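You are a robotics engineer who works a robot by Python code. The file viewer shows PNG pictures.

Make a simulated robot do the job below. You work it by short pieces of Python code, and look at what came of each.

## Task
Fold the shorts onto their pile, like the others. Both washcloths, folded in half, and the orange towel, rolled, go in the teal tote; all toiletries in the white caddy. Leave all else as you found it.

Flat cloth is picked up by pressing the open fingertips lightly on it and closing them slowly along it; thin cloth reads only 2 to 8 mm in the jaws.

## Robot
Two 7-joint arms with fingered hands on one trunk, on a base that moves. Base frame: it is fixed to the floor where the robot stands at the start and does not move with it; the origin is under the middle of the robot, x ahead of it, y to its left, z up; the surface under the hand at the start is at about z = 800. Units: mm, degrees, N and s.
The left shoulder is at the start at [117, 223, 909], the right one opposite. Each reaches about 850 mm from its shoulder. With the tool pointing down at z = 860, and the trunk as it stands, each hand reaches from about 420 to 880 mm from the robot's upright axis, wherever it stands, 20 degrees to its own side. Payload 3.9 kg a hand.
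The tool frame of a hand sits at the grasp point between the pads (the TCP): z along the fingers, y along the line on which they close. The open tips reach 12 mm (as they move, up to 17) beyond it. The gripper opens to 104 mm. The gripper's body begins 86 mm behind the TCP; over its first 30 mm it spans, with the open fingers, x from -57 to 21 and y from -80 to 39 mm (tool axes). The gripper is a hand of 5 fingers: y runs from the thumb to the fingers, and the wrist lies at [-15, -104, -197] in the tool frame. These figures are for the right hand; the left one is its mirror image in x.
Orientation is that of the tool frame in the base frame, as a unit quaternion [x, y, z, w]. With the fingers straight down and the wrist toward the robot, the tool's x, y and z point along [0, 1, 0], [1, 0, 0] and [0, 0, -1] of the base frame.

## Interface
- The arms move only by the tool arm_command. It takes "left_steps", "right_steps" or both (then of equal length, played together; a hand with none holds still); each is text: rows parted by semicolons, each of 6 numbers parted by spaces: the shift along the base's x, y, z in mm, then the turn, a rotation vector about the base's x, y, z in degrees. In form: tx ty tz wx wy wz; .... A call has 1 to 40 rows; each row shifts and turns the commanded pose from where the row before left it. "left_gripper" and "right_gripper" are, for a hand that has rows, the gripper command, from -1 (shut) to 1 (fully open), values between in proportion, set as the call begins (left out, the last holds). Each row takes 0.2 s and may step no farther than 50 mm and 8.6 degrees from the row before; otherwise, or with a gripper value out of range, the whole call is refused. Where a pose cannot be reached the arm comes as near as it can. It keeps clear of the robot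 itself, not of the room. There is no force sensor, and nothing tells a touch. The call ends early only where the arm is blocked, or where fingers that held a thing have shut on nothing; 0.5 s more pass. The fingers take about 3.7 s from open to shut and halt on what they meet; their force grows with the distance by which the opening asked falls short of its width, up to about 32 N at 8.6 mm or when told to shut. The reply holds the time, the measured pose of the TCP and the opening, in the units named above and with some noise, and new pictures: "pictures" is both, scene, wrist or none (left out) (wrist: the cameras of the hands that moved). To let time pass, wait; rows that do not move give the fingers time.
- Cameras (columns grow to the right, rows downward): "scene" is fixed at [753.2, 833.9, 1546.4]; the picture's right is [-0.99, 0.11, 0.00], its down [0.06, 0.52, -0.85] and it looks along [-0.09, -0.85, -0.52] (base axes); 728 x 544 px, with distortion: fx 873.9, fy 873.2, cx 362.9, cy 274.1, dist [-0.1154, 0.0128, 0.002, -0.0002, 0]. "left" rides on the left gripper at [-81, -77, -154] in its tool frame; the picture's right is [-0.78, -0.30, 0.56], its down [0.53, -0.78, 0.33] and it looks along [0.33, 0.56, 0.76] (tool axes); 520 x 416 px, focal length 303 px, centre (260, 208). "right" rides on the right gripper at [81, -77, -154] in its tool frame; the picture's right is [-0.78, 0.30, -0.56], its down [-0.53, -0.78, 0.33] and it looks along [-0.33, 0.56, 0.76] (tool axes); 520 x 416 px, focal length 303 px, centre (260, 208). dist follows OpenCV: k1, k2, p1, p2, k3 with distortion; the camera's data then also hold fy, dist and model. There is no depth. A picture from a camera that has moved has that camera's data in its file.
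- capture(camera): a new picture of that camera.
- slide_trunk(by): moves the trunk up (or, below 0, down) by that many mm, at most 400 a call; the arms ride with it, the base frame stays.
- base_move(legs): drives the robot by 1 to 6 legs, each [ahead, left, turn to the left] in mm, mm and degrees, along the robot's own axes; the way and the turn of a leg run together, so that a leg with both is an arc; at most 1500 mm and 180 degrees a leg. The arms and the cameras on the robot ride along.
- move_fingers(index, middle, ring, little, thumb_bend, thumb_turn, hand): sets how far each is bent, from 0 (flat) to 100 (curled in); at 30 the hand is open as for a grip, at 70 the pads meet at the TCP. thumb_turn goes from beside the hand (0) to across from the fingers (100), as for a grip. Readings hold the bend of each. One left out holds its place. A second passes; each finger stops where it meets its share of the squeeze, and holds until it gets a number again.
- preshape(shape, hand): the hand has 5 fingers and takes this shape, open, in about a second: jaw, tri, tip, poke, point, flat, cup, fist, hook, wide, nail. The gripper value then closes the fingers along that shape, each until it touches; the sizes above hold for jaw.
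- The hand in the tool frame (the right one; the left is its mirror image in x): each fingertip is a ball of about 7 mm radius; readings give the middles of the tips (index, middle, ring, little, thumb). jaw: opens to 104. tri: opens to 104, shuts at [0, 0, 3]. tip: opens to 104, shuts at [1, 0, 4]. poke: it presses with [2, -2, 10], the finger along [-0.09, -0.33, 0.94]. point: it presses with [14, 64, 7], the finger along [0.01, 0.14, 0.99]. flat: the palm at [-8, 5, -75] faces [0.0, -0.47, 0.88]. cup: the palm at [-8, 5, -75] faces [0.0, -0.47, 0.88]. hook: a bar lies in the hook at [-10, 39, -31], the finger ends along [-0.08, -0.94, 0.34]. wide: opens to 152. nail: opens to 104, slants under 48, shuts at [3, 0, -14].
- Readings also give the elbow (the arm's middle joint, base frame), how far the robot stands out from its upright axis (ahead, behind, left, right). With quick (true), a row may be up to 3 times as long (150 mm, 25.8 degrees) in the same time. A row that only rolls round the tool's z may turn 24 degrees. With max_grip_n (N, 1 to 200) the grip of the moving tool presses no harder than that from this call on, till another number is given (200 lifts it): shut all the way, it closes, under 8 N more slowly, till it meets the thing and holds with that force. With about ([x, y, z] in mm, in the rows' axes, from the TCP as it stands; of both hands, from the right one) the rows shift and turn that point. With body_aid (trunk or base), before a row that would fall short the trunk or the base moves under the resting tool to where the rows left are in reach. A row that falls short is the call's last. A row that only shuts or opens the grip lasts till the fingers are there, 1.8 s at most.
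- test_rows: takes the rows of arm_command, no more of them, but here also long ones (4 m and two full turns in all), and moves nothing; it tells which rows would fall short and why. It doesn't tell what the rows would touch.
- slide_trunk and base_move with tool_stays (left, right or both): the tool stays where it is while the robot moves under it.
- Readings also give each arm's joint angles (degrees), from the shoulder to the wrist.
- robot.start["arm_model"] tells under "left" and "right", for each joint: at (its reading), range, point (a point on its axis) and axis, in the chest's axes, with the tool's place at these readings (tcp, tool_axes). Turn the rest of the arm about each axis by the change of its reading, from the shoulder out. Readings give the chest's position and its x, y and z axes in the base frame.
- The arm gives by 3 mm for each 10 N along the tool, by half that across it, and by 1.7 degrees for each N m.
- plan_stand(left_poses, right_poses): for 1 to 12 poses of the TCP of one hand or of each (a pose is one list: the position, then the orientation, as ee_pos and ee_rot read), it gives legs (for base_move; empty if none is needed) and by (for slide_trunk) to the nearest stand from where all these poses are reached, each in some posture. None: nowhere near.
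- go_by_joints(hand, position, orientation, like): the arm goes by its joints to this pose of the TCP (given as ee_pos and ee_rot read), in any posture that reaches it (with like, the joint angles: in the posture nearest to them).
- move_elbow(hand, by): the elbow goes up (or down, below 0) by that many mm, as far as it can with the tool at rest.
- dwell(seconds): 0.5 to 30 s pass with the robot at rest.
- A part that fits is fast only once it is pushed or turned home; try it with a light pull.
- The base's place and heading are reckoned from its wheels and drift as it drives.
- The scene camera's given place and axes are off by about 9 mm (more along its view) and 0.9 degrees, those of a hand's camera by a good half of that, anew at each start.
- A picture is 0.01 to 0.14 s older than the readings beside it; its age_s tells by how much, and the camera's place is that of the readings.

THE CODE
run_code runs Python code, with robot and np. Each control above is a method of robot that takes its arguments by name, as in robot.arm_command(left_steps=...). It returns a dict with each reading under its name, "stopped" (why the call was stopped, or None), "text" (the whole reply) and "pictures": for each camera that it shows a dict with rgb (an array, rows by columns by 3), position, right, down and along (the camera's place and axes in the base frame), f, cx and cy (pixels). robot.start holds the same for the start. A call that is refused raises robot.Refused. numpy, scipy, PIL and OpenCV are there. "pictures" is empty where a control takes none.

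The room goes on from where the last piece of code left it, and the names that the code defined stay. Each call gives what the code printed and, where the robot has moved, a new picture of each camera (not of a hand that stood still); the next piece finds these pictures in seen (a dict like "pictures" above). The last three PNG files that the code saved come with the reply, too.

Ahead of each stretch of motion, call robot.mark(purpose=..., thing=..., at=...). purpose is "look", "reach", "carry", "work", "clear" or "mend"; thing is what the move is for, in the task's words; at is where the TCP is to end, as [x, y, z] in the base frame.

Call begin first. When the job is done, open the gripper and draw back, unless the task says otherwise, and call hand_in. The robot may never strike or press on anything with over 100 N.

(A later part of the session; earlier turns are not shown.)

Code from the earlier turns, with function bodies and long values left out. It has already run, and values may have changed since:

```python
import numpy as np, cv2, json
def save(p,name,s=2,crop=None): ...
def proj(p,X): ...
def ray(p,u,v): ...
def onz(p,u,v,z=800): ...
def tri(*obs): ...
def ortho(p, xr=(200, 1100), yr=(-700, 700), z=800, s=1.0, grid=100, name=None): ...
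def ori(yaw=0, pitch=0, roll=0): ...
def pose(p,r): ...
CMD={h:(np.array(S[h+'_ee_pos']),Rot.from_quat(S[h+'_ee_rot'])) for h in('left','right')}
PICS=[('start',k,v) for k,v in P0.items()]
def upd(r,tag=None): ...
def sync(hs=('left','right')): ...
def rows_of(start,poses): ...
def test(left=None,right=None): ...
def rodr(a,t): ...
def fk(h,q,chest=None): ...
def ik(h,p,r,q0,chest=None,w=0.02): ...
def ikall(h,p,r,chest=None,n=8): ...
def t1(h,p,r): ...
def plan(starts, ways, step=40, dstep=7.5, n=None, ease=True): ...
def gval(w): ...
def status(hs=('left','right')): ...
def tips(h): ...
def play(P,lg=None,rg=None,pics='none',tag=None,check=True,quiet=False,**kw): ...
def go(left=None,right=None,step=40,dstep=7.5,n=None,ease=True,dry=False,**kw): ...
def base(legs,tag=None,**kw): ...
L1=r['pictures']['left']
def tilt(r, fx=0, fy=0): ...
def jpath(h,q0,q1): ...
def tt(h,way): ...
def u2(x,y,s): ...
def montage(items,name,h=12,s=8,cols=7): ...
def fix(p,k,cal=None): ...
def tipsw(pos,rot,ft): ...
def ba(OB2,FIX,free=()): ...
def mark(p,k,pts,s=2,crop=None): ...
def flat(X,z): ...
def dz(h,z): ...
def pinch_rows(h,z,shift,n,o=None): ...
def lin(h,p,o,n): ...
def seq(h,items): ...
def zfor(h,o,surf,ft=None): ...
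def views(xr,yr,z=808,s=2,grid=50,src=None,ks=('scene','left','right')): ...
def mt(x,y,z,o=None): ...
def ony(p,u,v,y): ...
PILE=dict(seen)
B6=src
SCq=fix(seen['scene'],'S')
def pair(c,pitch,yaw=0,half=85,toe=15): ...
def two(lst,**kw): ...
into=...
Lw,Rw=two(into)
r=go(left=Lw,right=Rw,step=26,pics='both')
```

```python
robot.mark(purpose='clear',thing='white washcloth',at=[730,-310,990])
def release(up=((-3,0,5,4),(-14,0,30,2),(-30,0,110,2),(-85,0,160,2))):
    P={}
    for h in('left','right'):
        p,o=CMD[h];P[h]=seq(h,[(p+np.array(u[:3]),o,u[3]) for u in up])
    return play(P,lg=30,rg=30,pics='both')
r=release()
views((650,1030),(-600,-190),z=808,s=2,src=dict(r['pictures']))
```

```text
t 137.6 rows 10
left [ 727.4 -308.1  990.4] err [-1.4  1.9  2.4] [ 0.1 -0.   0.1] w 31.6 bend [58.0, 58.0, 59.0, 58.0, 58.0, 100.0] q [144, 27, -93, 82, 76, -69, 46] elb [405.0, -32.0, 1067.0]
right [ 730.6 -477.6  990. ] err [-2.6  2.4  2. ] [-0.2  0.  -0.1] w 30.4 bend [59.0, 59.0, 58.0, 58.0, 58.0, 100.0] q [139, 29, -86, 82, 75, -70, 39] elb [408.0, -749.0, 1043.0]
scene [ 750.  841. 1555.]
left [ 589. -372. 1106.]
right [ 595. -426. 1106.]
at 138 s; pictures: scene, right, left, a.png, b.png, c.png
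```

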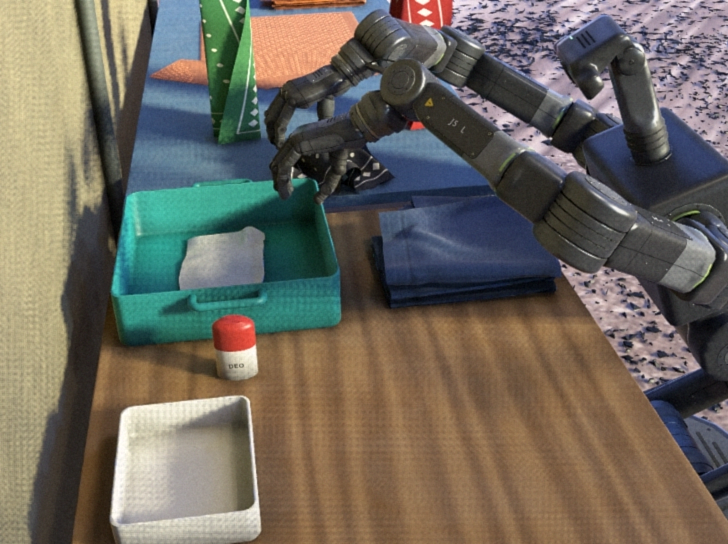

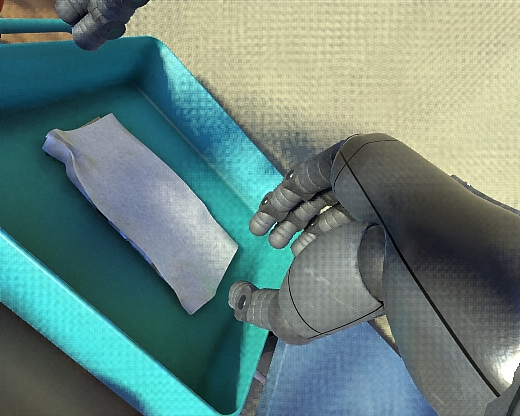

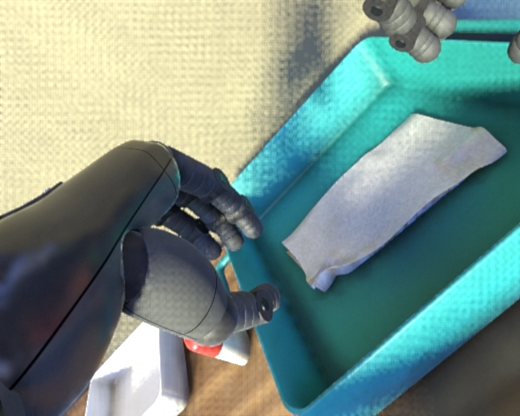

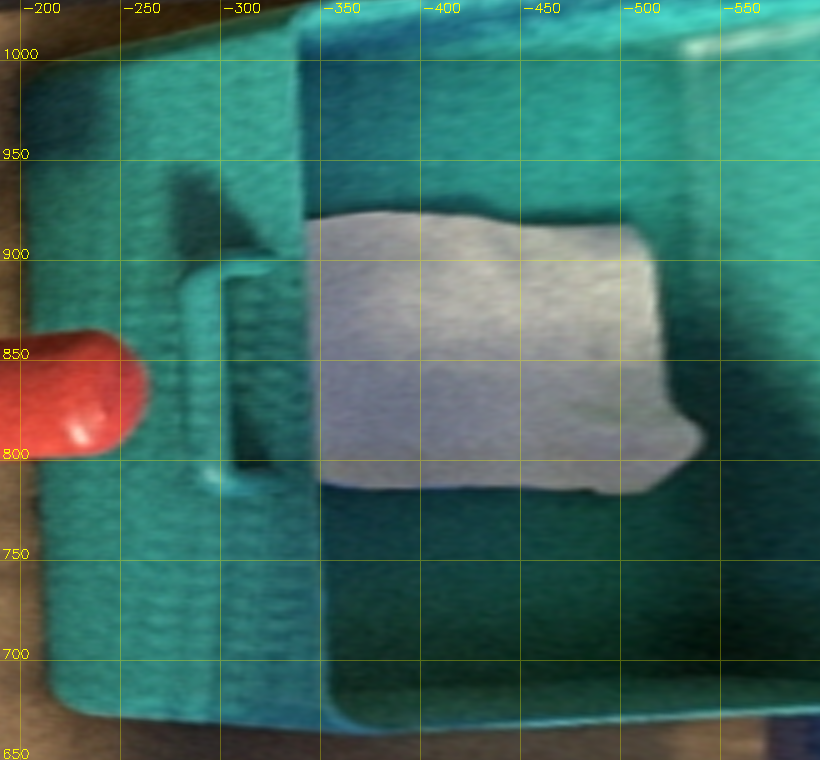

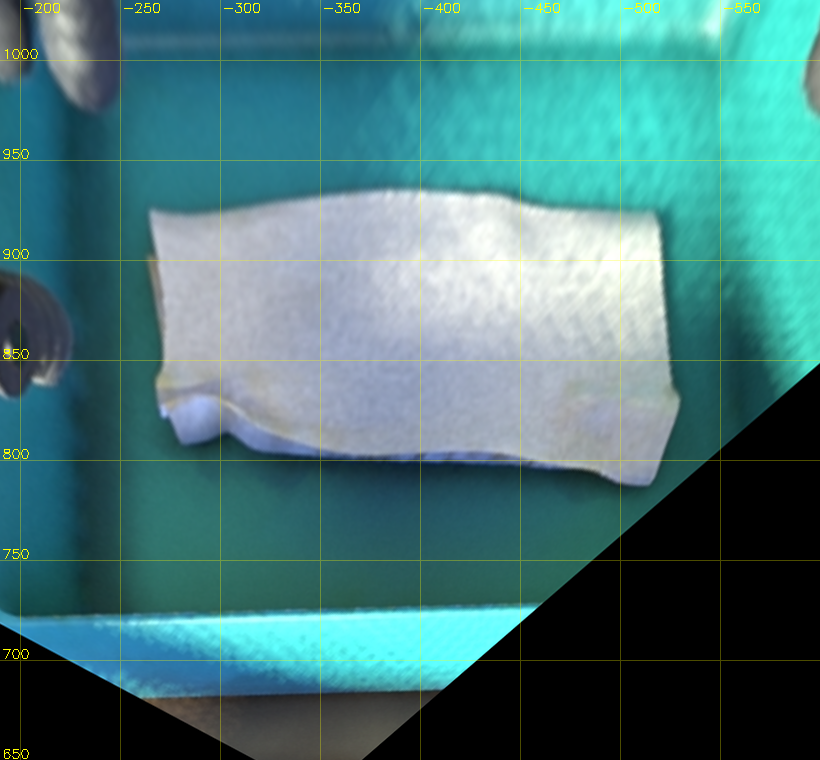

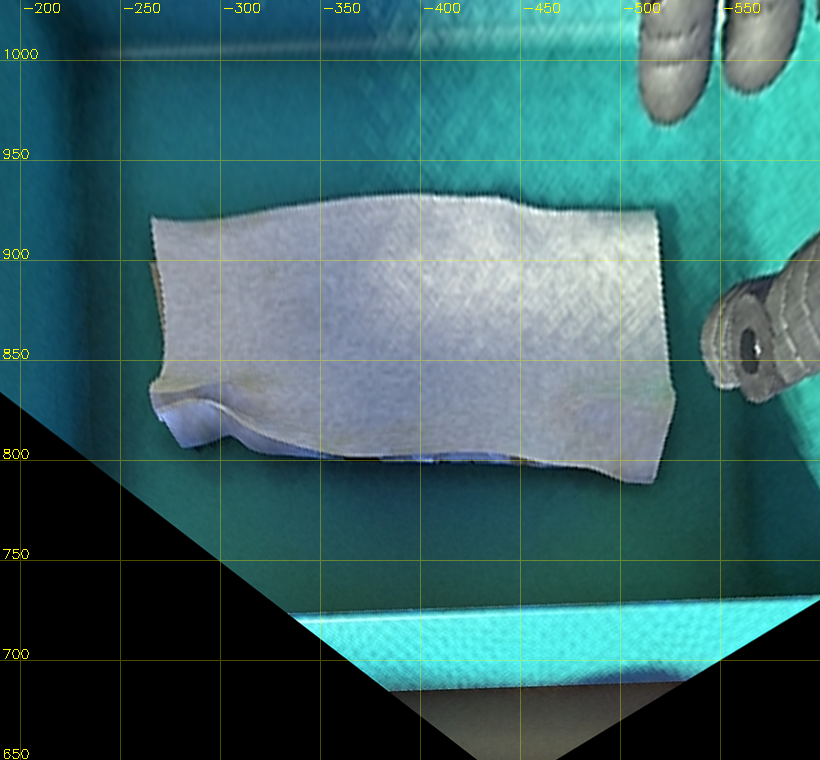

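```python
Ls=[p for t,k,p in PICS if k=='left']
for i,p in enumerate(Ls[-8:]): print(i,p['position'])
p=[p for p in Ls if abs(p['position'][2]-1122)<8 and p['position'][1]>500][-1]
ortho(fix(p,'L'),(200,1100),(600,1600),z=840,name='a.png')
ortho(fix(B6['left'],'L'),(200,1100),(600,1600),z=840,name='b.png')
ortho(fix(L1,'L'),(200,1100),(600,1600),z=840,name='c.png');
```

```text
0 [ 295.6 -370.1 1017.6]
1 [ 200.6 -364.   948. ]
2 [ 175.5 -364.2 1031. ]
3 [322.1 555.4 982.3]
4 [324.5 552.6 972.7]
5 [ 334.3  554.  1127.8]
6 [ 678.2 -370.3  948.6]
7 [ 592.7 -370.5 1110.6]
at 138 s; pictures: a.png, b.png, c.png
```

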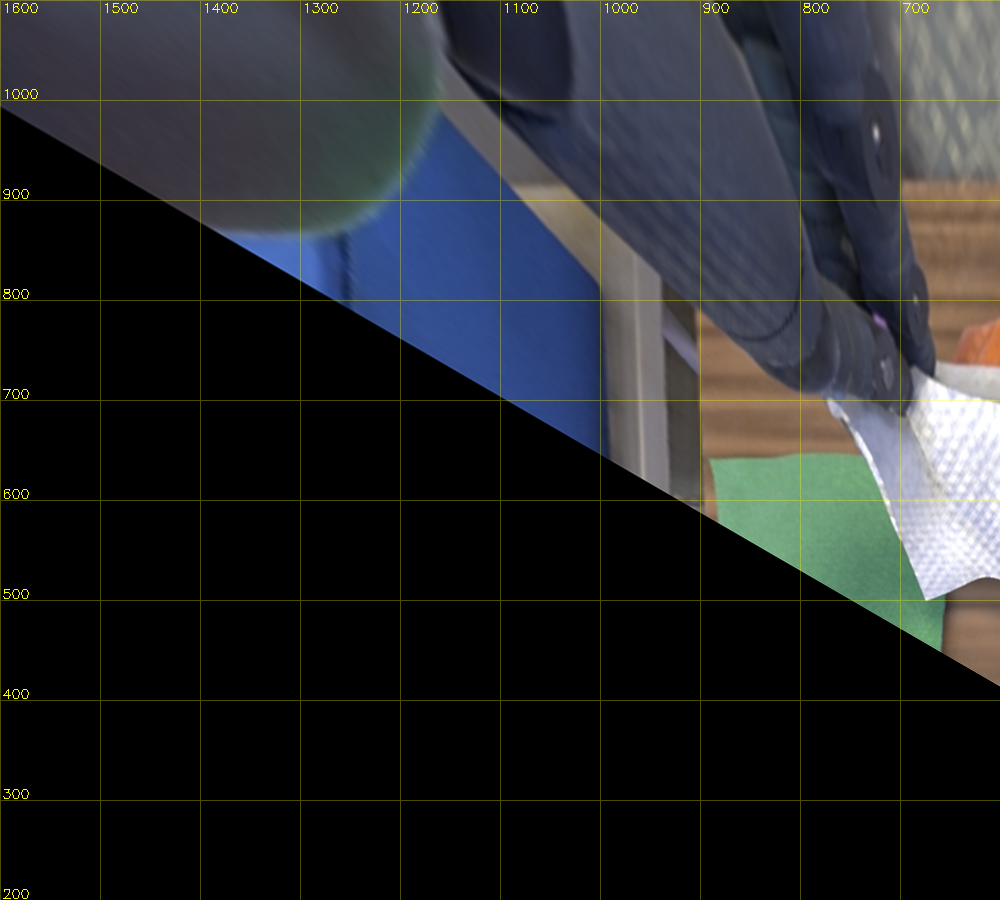

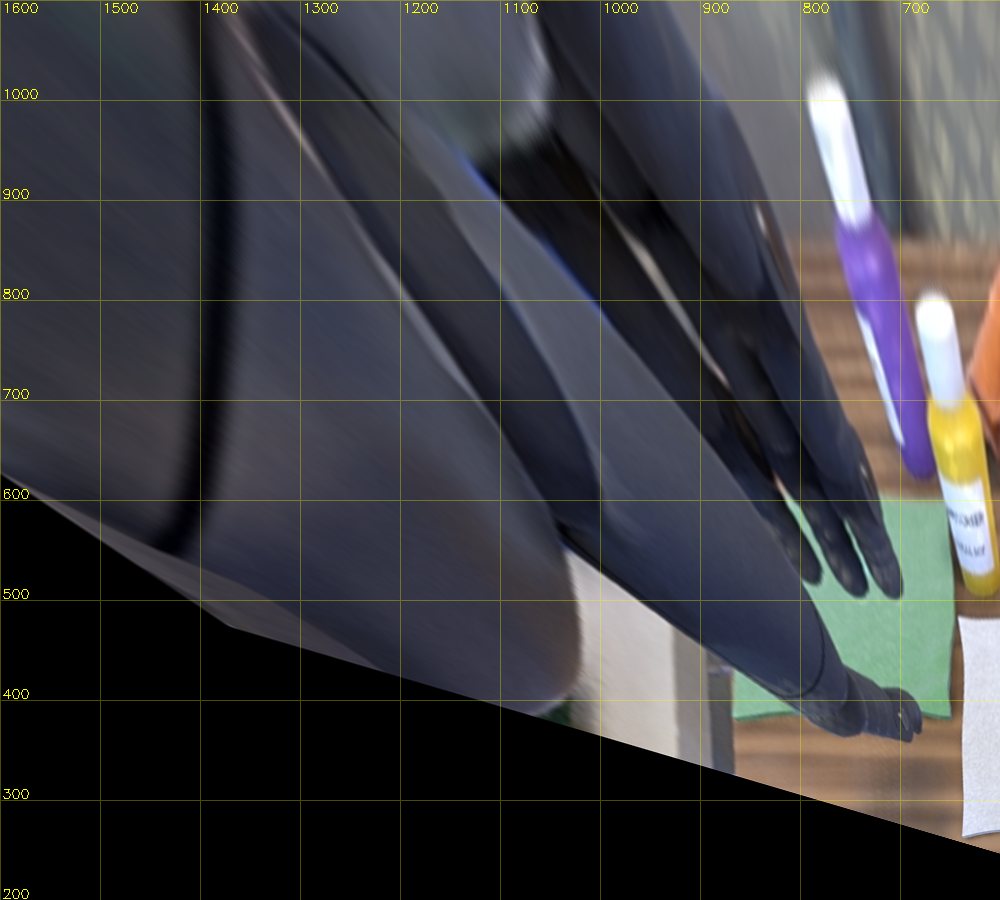

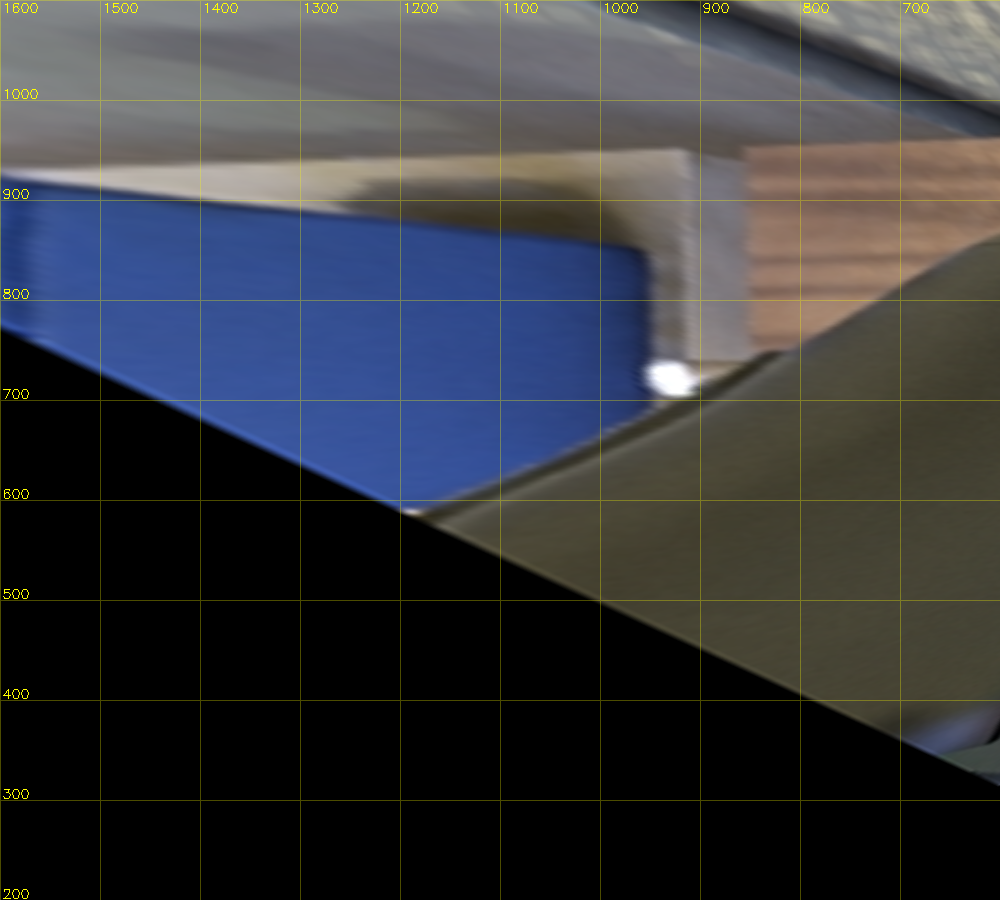

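```python
robot.mark(purpose='reach',thing='green washcloth',at=[559,892,812])
r=base([[-185,1080,0]],tag='b8')
B8={k:robot.capture(camera=k)['pictures'][k] for k in('left','right')}
views((380,1000),(330,1050),z=803,s=1.6,src=B8,ks=('left','right'))
```

```text
base None [-136.4, 663.0, -1.2] 143.3
left [565.1 722.1 990. ] err [0. 0. 0.] [0. 0. 0.] w 31.6 bend [58.0, 58.0, 59.0, 58.0, 58.0, 100.0] q [144, 27, -93, 82, 76, -69, 46] elb [248.0, 1004.0, 1067.0]
right [565.1 552.1 989.9] err [0. 0. 0.] [0. 0. 0.] w 30.4 bend [59.0, 59.0, 58.0, 58.0, 58.0, 100.0] q [139, 29, -86, 82, 75, -70, 39] elb [237.0, 287.0, 1042.9]
left [ 426.  660. 1105.]
right [ 431.  606. 1106.]
at 143 s; pictures: scene, right, left, a.png, b.png
```

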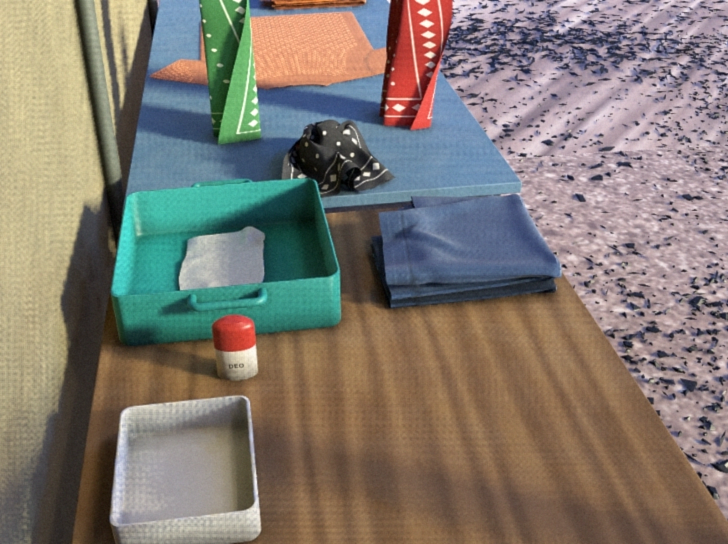

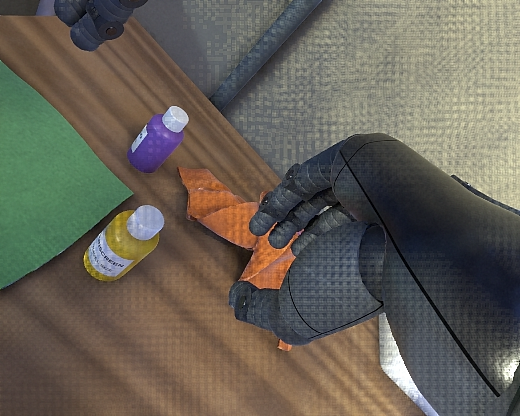

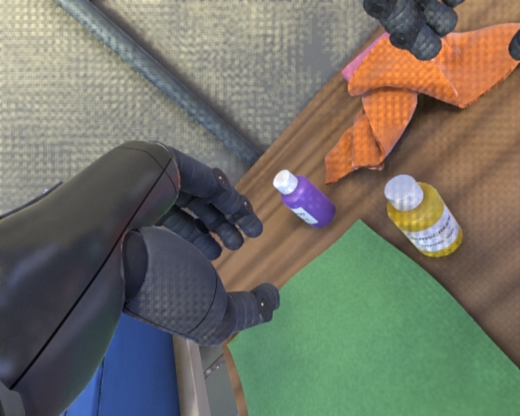

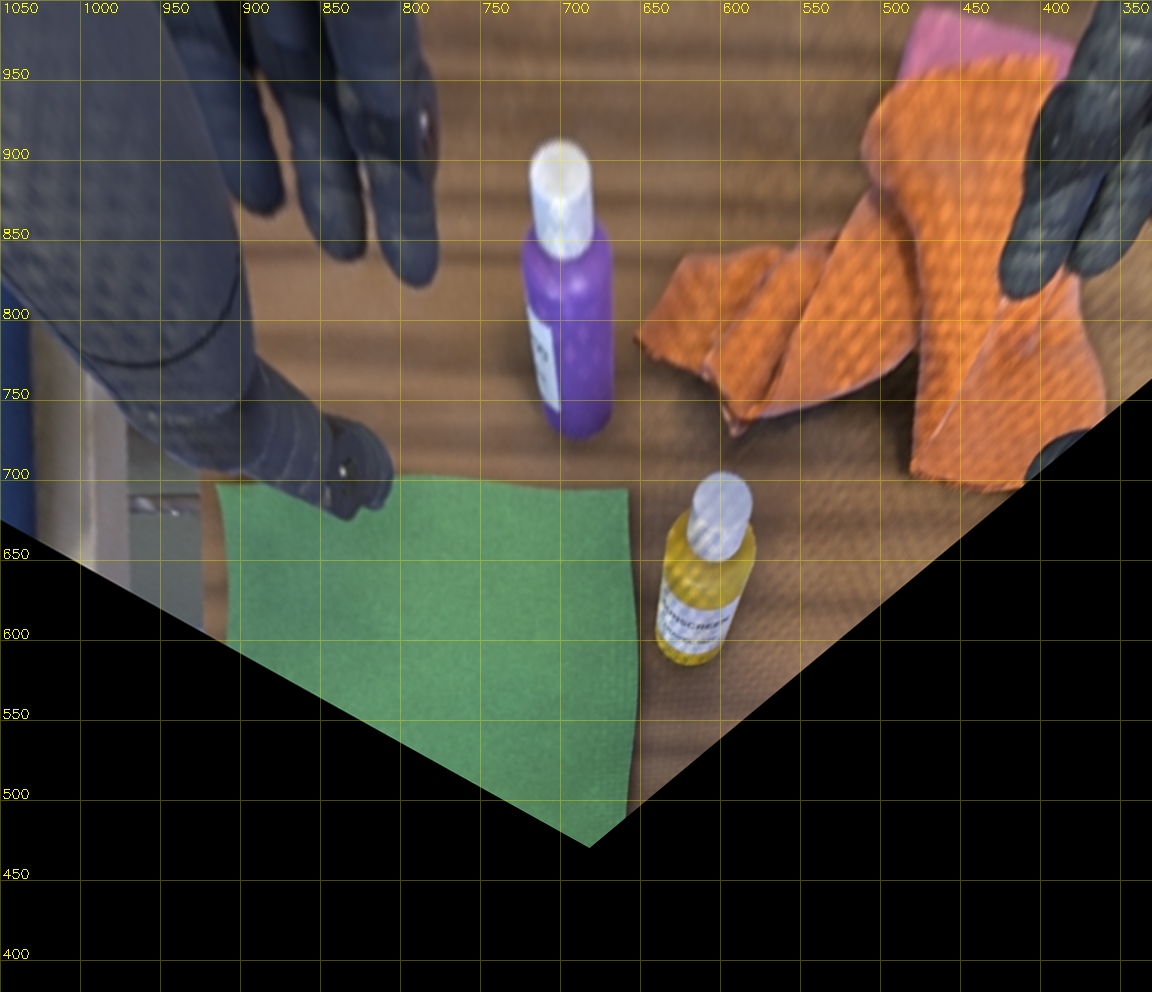

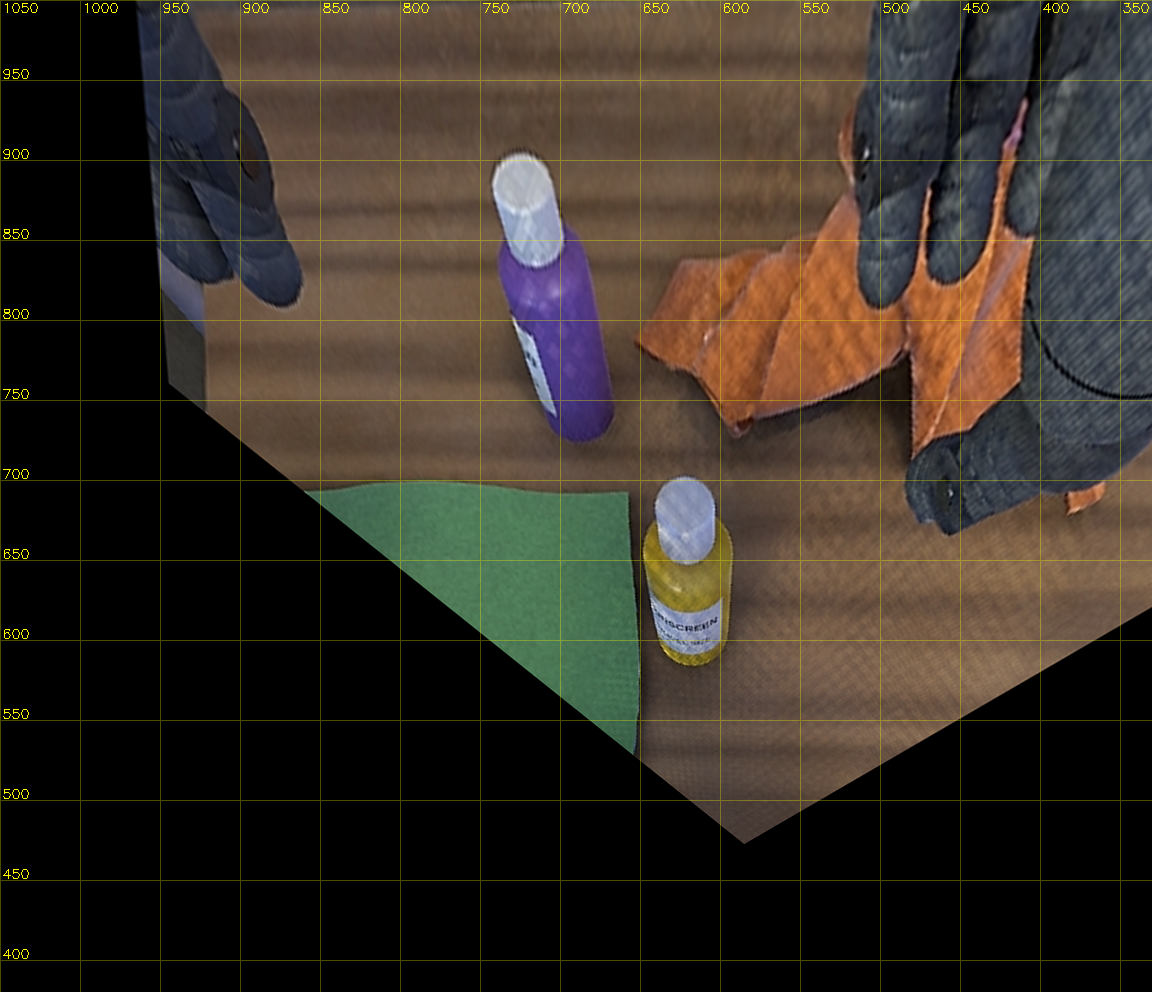

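```python
Lw,Rw=two([((560,785,935),8),((565,793,880),0),((565,793,826),-1.2)],half=83)
r=go(left=Lw,right=Rw,step=30,lg=50,rg=50,pics='wrist')
views((400,740),(600,960),z=803,s=2.5,src=dict(r['pictures']),ks=('left','right'))
```

```text
t 146.5 rows 10
left [565.7 876.6 824.8] err [ 0.7  0.6 -1.2] [ 0.1  0.  -0.1] w 48.8 bend [51.0, 51.0, 51.0, 51.0, 52.0, 100.0] q [131, 45, -97, 84, 86, -65, 28] elb [226.0, 1094.0, 984.0]
right [566.8 710.  824.6] err [ 1.8  0.  -1.4] [ 0.2  0.1 -0. ] w 48.8 bend [51.0, 51.0, 51.0, 51.0, 52.0, 100.0] q [126, 4, -90, 64, 77, -70, 46] elb [295.0, 422.0, 987.0]
left [468. 816. 978.]
right [476. 764. 977.]
at 146 s; pictures: scene, right, left, a.png, b.png
```

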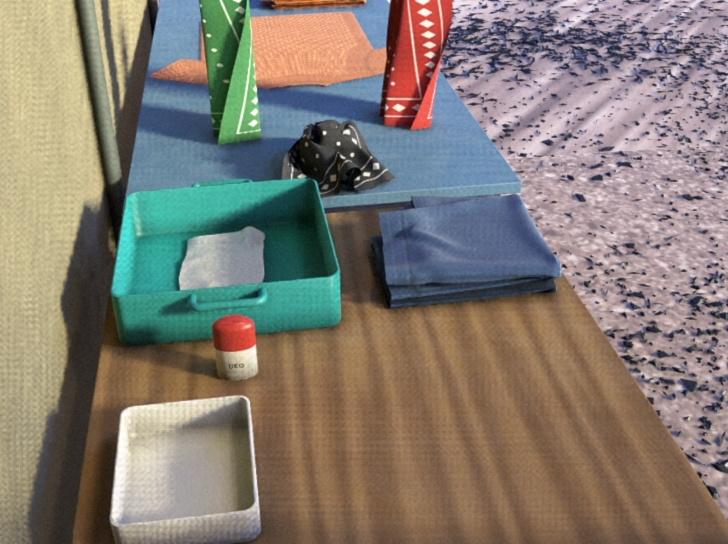

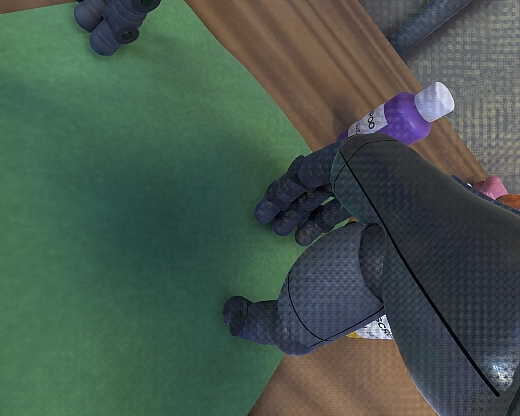

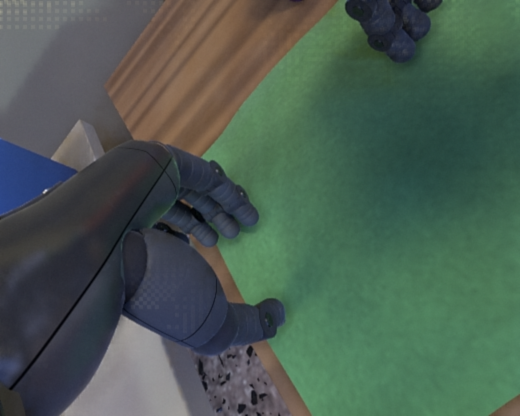

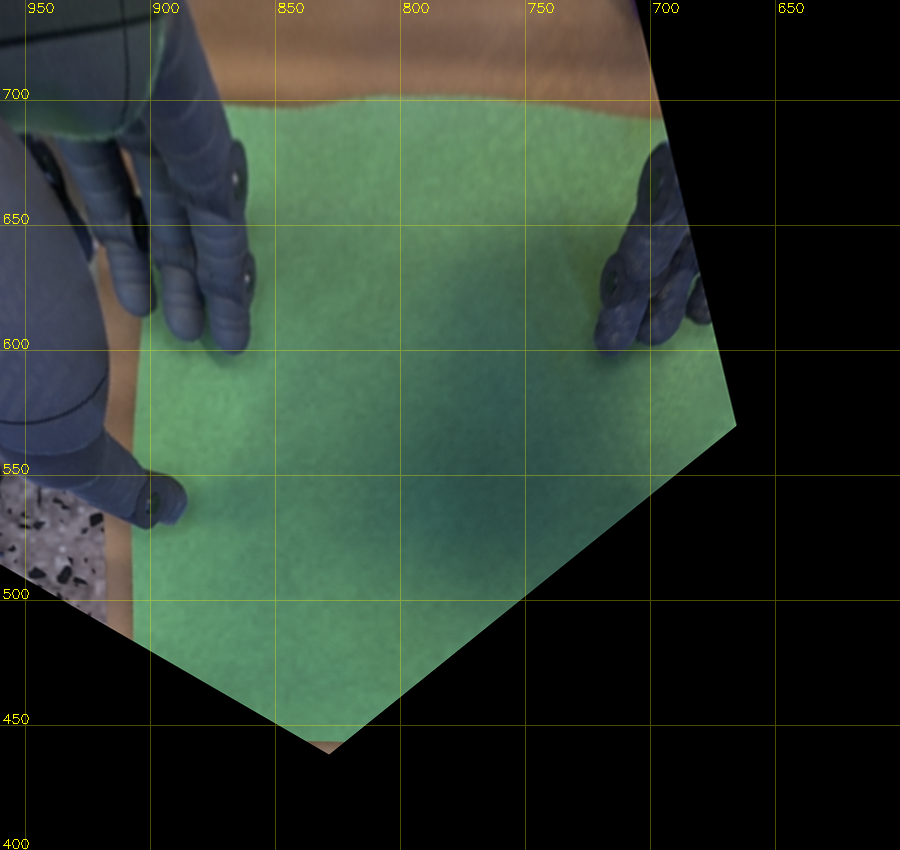

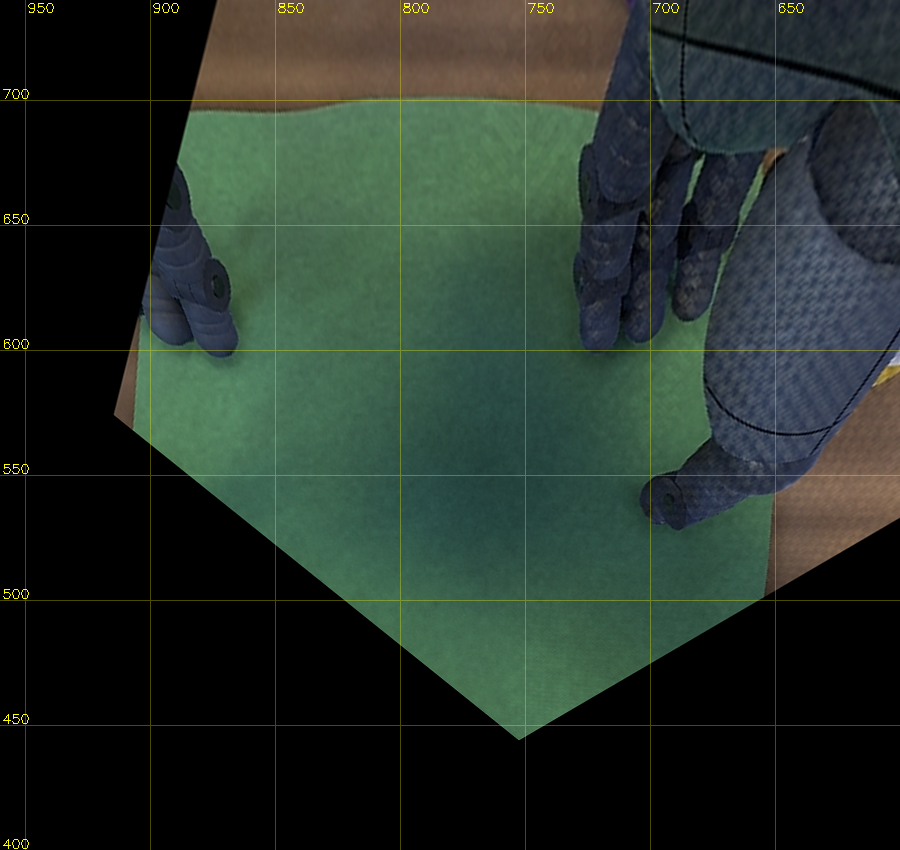

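```python
Lw,Rw=two([((570,791,812.5),-1.3)],half=83)
r=go(left=Lw,right=Rw,n=2,ease=False)
r=play({'left':pinch_rows('left',812.5,(0,0),10),'right':pinch_rows('right',812.5,(0,0),10)},lg=0,rg=0)
robot.mark(purpose='carry',thing='green washcloth',at=[815,-300,835])
Lw,Rw=two([((568,791,880),4),((555,791,970),14),((545,760,1045),22),((545,665,1050),22)],half=83)
r=go(left=Lw,right=Rw,step=30,pics='wrist')
```

```text
t 147.4 rows 2
left [570.6 874.6 814.2] err [0.6 0.6 1.7] [-0.1 -0.5 -0.1] w 48.8 bend [52.0, 52.0, 51.0, 51.0, 52.0, 100.0] q [129, 45, -97, 83, 85, -64, 28] elb [230.0, 1091.0, 978.0]
right [571.1 709.  814.1] err [1.1 1.  1.6] [ 0.2 -0.3  0.1] w 48.8 bend [51.0, 52.0, 51.0, 51.0, 52.0, 100.0] q [125, 4, -91, 63, 76, -69, 46] elb [297.0, 422.0, 980.0]
t 152.0 rows 10
left [570.6 872.7 815.4] err [ 0.6 -1.3  2.9] [-0.2 -0.3 -0.1] w 0.0 bend [67.0, 68.0, 71.0, 72.0, 70.0, 100.0] q [129, 44, -97, 83, 86, -64, 28] elb [231.0, 1091.0, 978.0]
right [571.6 708.9 815. ] err [1.6 0.9 2.5] [ 0.3 -0.2 -0. ] w 0.0 bend [67.0, 70.0, 72.0, 72.0, 70.0, 100.0] q [125, 4, -91, 62, 76, -69, 46] elb [297.0, 423.0, 980.0]
t 155.8 rows 13
left [ 545.9  748.2 1048.6] err [ 0.9  0.2 -1.4] [-0.1  0.1  0. ] w 1.2 bend [69.0, 71.0, 71.0, 71.0, 65.0, 100.0] q [149, 31, -90, 84, 77, -71, 43] elb [226.0, 1025.0, 1083.0]
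right [ 547.1  581.5 1048.2] err [ 2.1 -0.5 -1.8] [-0.  -0.1  0.2] w 0.0 bend [67.0, 69.0, 72.0, 72.0, 70.0, 100.0] q [145, 26, -84, 81, 74, -72, 42] elb [230.0, 306.0, 1073.0]
at 157 s; pictures: scene, right, left
```

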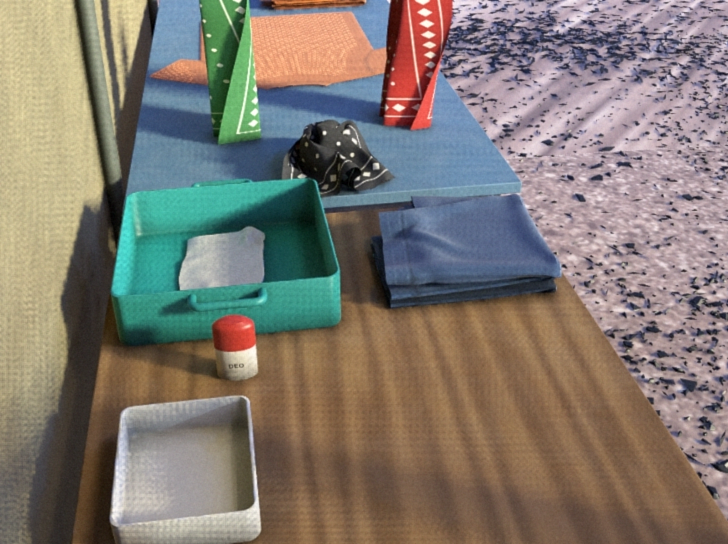

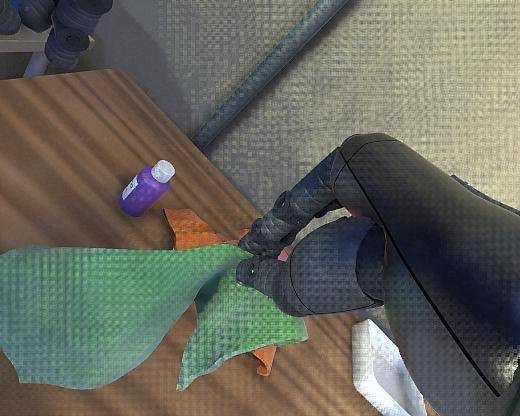

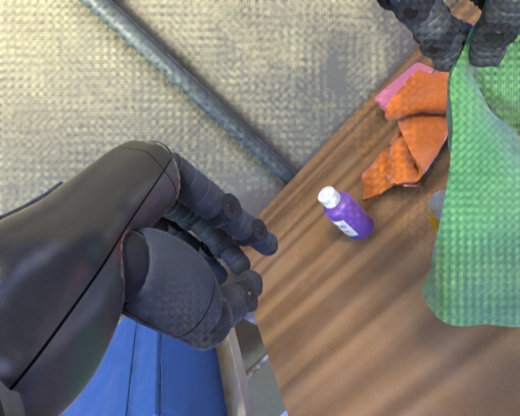

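```python
print(r['text'])
save(seen['left'],'a.png',2.5);save(seen['right'],'b.png',2.5)
QL=fix(seen['left'],'L');QR=fix(seen['right'],'R')
print(proj(QL,[605,618,895]),proj(QR,[605,618,895]))
```

```text
time_s: 155.8
left_ee_pos: [545.9, 748.2, 1048.6]
left_ee_rot: [0.779, 0.598, 0.15, 0.116]
left_width: 1.2
left_shape: jaw
left_bend: [69.0, 71.0, 71.0, 71.0, 65.0, 100.0]
left_fingertips: [[-10.2, 2.9, 3.9], [12.8, 3.5, 2.1], [28.3, 4.4, 0.3], [43.4, 5.0, -11.5], [1.6, 1.7, -4.1]]
left_joint angles: [149.0, 30.6, -90.3, 84.3, 77.0, -70.8, 43.2]
left_elbow: [226.0, 1025.0, 1083.0]
right_ee_pos: [547.1, 581.5, 1048.2]
right_ee_rot: [0.596, 0.78, 0.117, 0.152]
right_width: 0.0
right_shape: jaw
right_bend: [67.0, 69.0, 72.0, 72.0, 70.0, 100.0]
right_fingertips: [[6.2, 4.7, 5.1], [-7.0, 7.2, 4.7], [-27.1, 0.3, 0.9], [-43.7, 2.1, -12.3], [0.5, -9.5, 3.9]]
right_joint angles: [144.6, 25.5, -84.4, 81.0, 73.8, -72.3, 41.8]
right_elbow: [230.0, 306.0, 1073.0]
left joints allow a turn about the tool's z of: [90.0, -110.0]
right joints allow a turn about the tool's z of: [100.0, -80.0]
trunk travel left (down, up): [-58.0, 333.0]
robot x, y, heading: [-136.4, 662.9, -1.2]
stands out: [720.0, 460.0, 440.0, 420.0]
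chest position: [-50.7, 659.4, 922.5]
chest axes: [[0.9236, -0.0227, -0.3827], [0.0245, 0.9997, -0.0002], [0.3826, -0.0092, 0.9239]]
(array([442.85317336, 200.99092755]), np.float64(289.54545028827823)) (array([142.80801647, 267.13970393]), np.float64(300.63455327203667))
at 157 s; pictures: a.png, b.png
```

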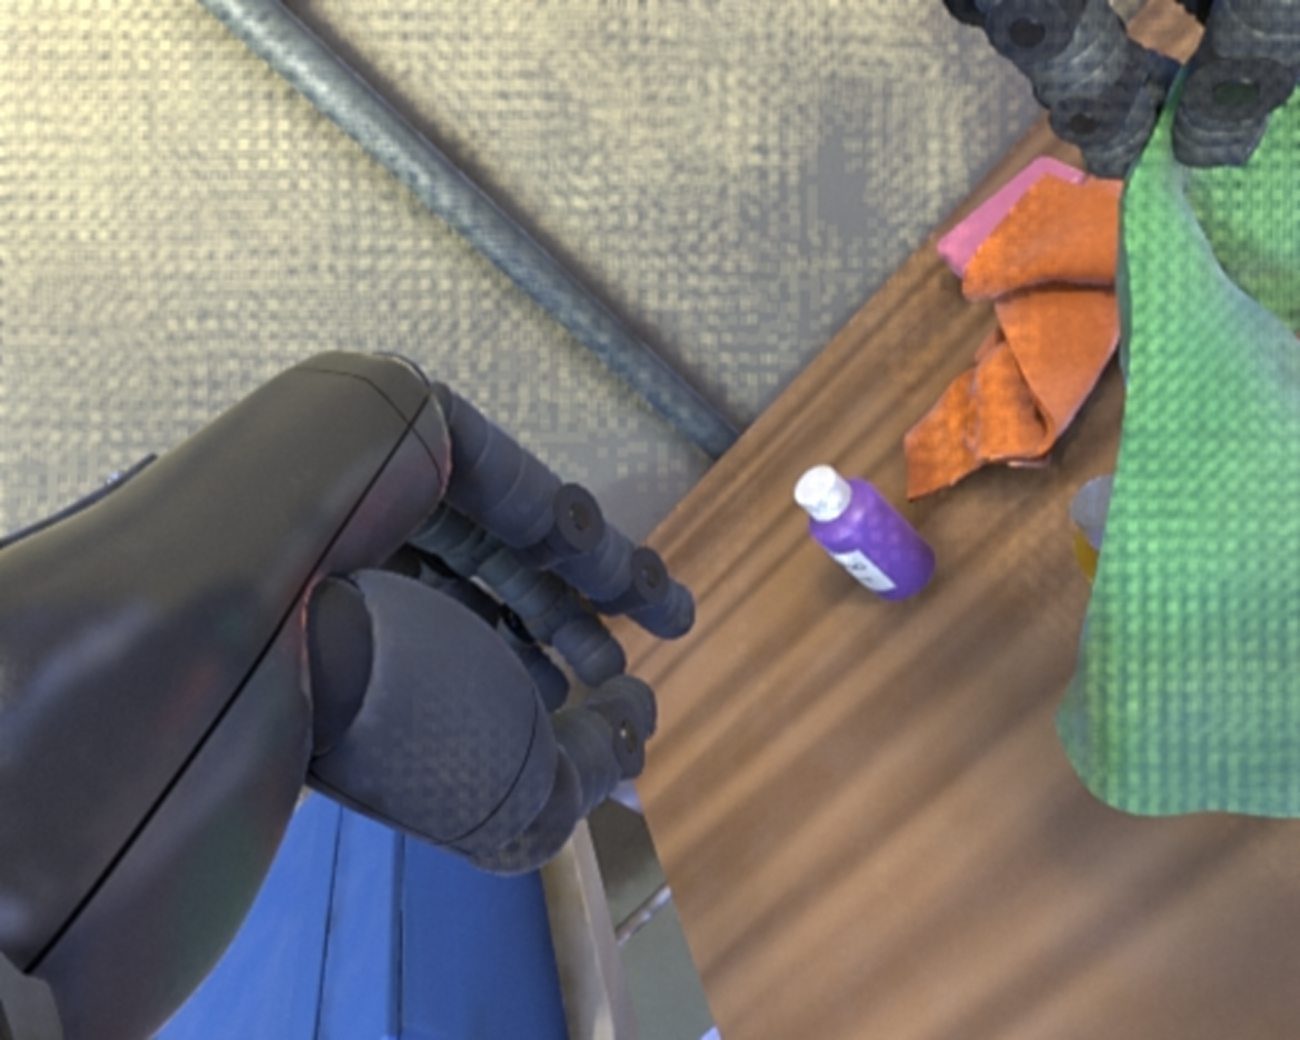

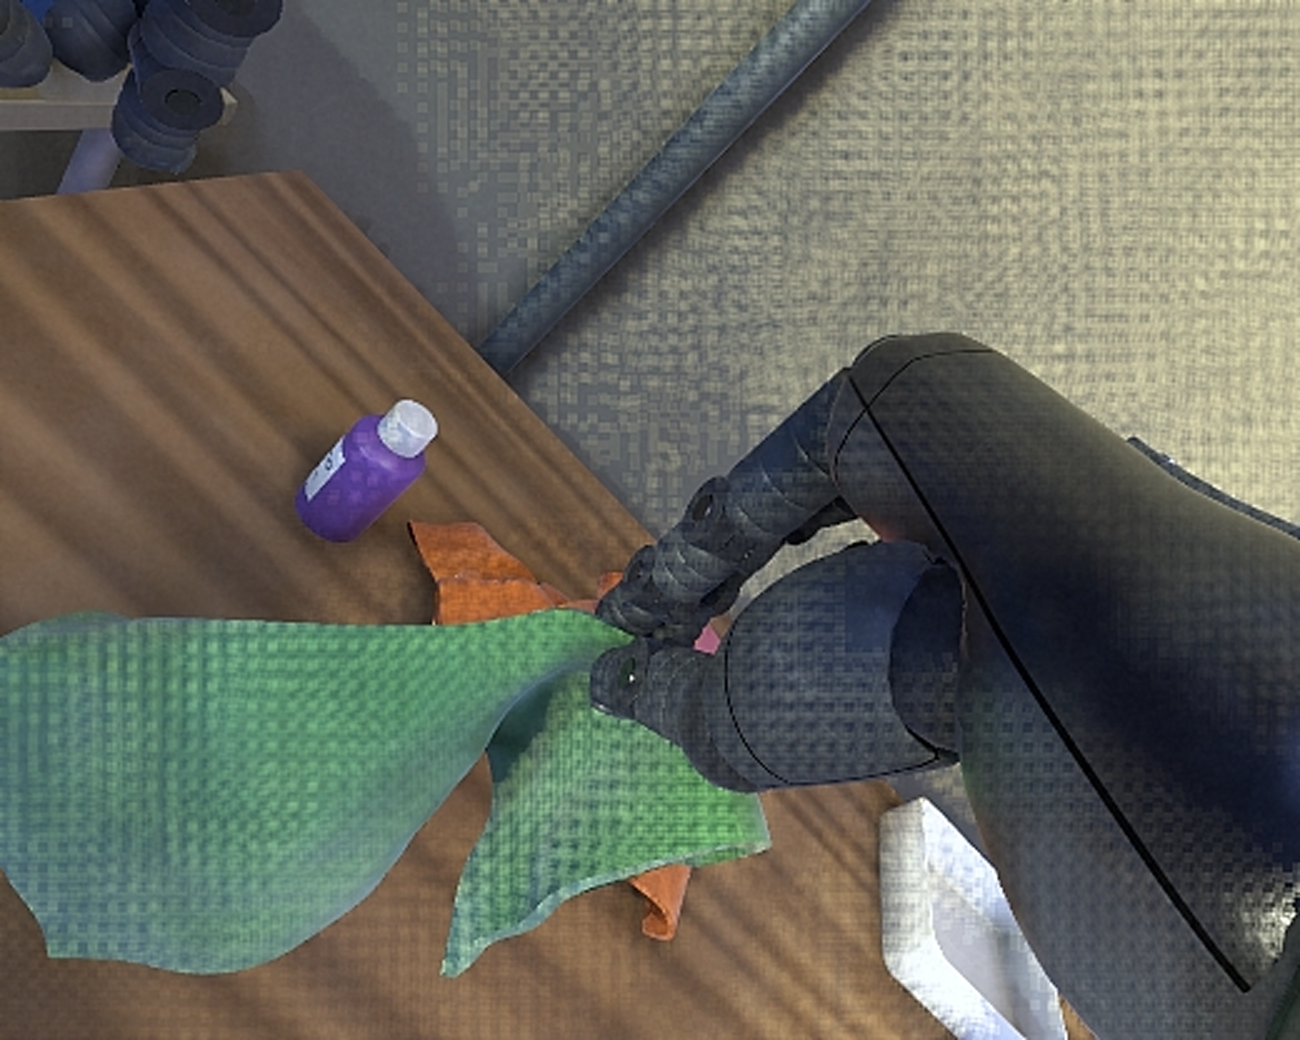

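```python
def epi(Qa,ua,Qb,poly):
    # best match of pixel ua along a polyline in the other view
    best=None;poly=np.array(poly,float)
    for i in range(len(poly)-1):
        for t in np.linspace(0,1,60):
            ub=poly[i]+t*(poly[i+1]-poly[i]);X,e=tri((Qa,*ua),(Qb,*ub))
            if best is None or e[0]<best[1]: best=(X,e[0],ub.round())
    return best
polyR=np.array([(600,608),(540,612),(440,625),(300,622),(130,618),(80,612),(0,632)])/2.5
for ua in [(1128,180),(1120,260),(1124,360),(1118,470),(1098,570),(1080,660),(1058,715)]:
    print(ua,epi(QL,np.array(ua)/2.5,QR,polyR))
for uv in [(49,955),(447,975),(770,847),(220,972)]:
    o,d=ray(QR,uv[0]/2.5,uv[1]/2.5);print(uv,[ (o+d*t).round() for t in (180,240,300)])
```

```text
(1128, 180) (array([ 531.3,  603.5, 1050.7]), 0.0, array([229., 244.]))
(1120, 260) (array([ 536.1,  609.4, 1033.6]), 0.0, array([206., 246.]))
(1124, 360) (array([ 533.2,  620.9, 1014.8]), 0.1, array([171., 250.]))
(1118, 470) (array([524.9, 638.7, 999.4]), 0.0, array([128., 249.]))
(1098, 570) (array([532.4, 654.2, 967.9]), 0.1, array([ 93., 248.]))
(1080, 660) (array([539.7, 672.6, 932.9]), 0.0, array([ 60., 247.]))
(1058, 715) (array([560.5, 688.9, 885.7]), 0.0, array([ 44., 246.]))
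(49, 955) [array([454., 627., 980.]), array([471., 625., 922.]), array([489., 622., 865.])]
(447, 975) [array([ 481.,  570., 1004.]), array([508., 549., 954.]), array([534., 527., 905.])]
(770, 847) [array([ 519.,  538., 1054.]), array([ 557.,  506., 1021.]), array([596., 474., 989.])]
(220, 972) [array([465., 604., 986.]), array([486., 593., 931.]), array([507., 583., 876.])]
at 157 s; pictures: none, as the robot has not moved
```

```python
robot.mark(purpose='mend',thing='green washcloth',at=[530,-20,1140])
pr,orr=CMD['right'];pl,ol=CMD['left']
r=go(left=[((520,810,1090),tilt(ori(-15),10,-25))],right=[((530,582,1140),orr)],step=25,lg=80,pics='wrist')
print(proj(fix(r['pictures']['left'],'L'),[605,618,895])[0])
```

```text
t 159.6 rows 5
left [ 521.1  811.6 1088.4] err [ 1.1  1.6 -1.6] [ 0.2 -0.2 -0.1] w 77.6 bend [39.0, 39.0, 39.0, 42.0, 41.0, 99.0] q [146, 42, -80, 77, 100, -70, 36] elb [205.0, 1083.0, 1049.0]
right [ 531.2  582.6 1138.8] err [ 1.2  0.6 -1.2] [-0.   0.   0.2] w 0.0 bend [67.0, 69.0, 72.0, 72.0, 70.0, 100.0] q [153, 19, -81, 66, 81, -78, 32] elb [215.0, 341.0, 1113.0]
[398.49451826 228.3838524 ]
at 160 s; pictures: scene, right, left
```

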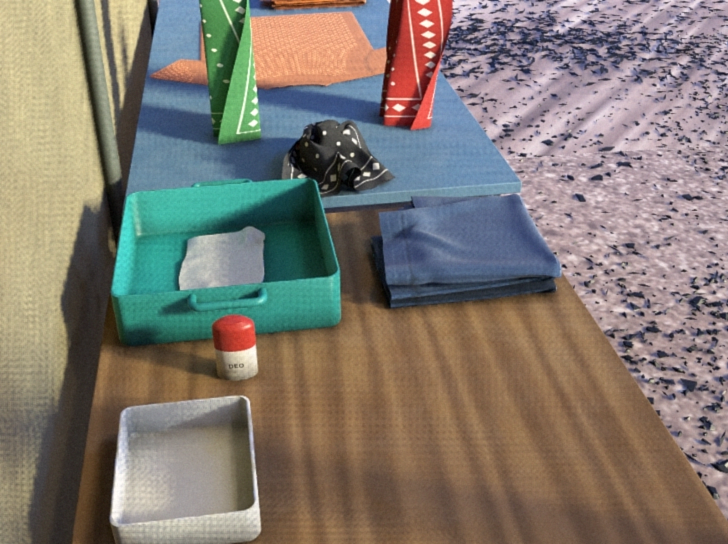

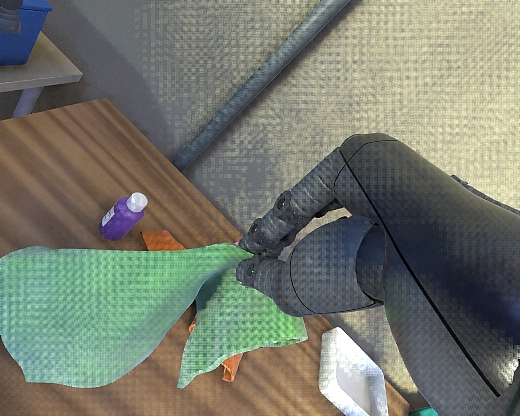

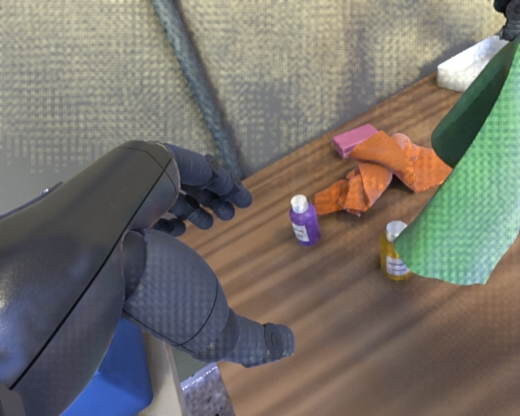

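```python
TW1=dict(seen)
r=base([[20,-680,1]],tag='b9')
save(r['pictures']['scene'],'a.png',3,(280,50,680,450))
```

```text
base None [-132.6, -18.0, -0.5] 165.6
left [ 523.8  141.2 1088.1] err [0. 0. 0.] [0. 0. 0.] w 77.6 bend [39.0, 39.0, 39.0, 42.0, 41.0, 99.0] q [146, 43, -80, 77, 100, -70, 36] elb [204.0, 409.0, 1049.0]
right [ 537.4  -88.5 1138.1] err [0. 0. 0.] [0. 0. 0.] w 0.0 bend [67.0, 69.0, 72.0, 72.0, 70.0, 100.0] q [153, 19, -81, 66, 81, -78, 32] elb [224.0, -334.0, 1112.0]
at 166 s; pictures: scene, right, left, a.png
```

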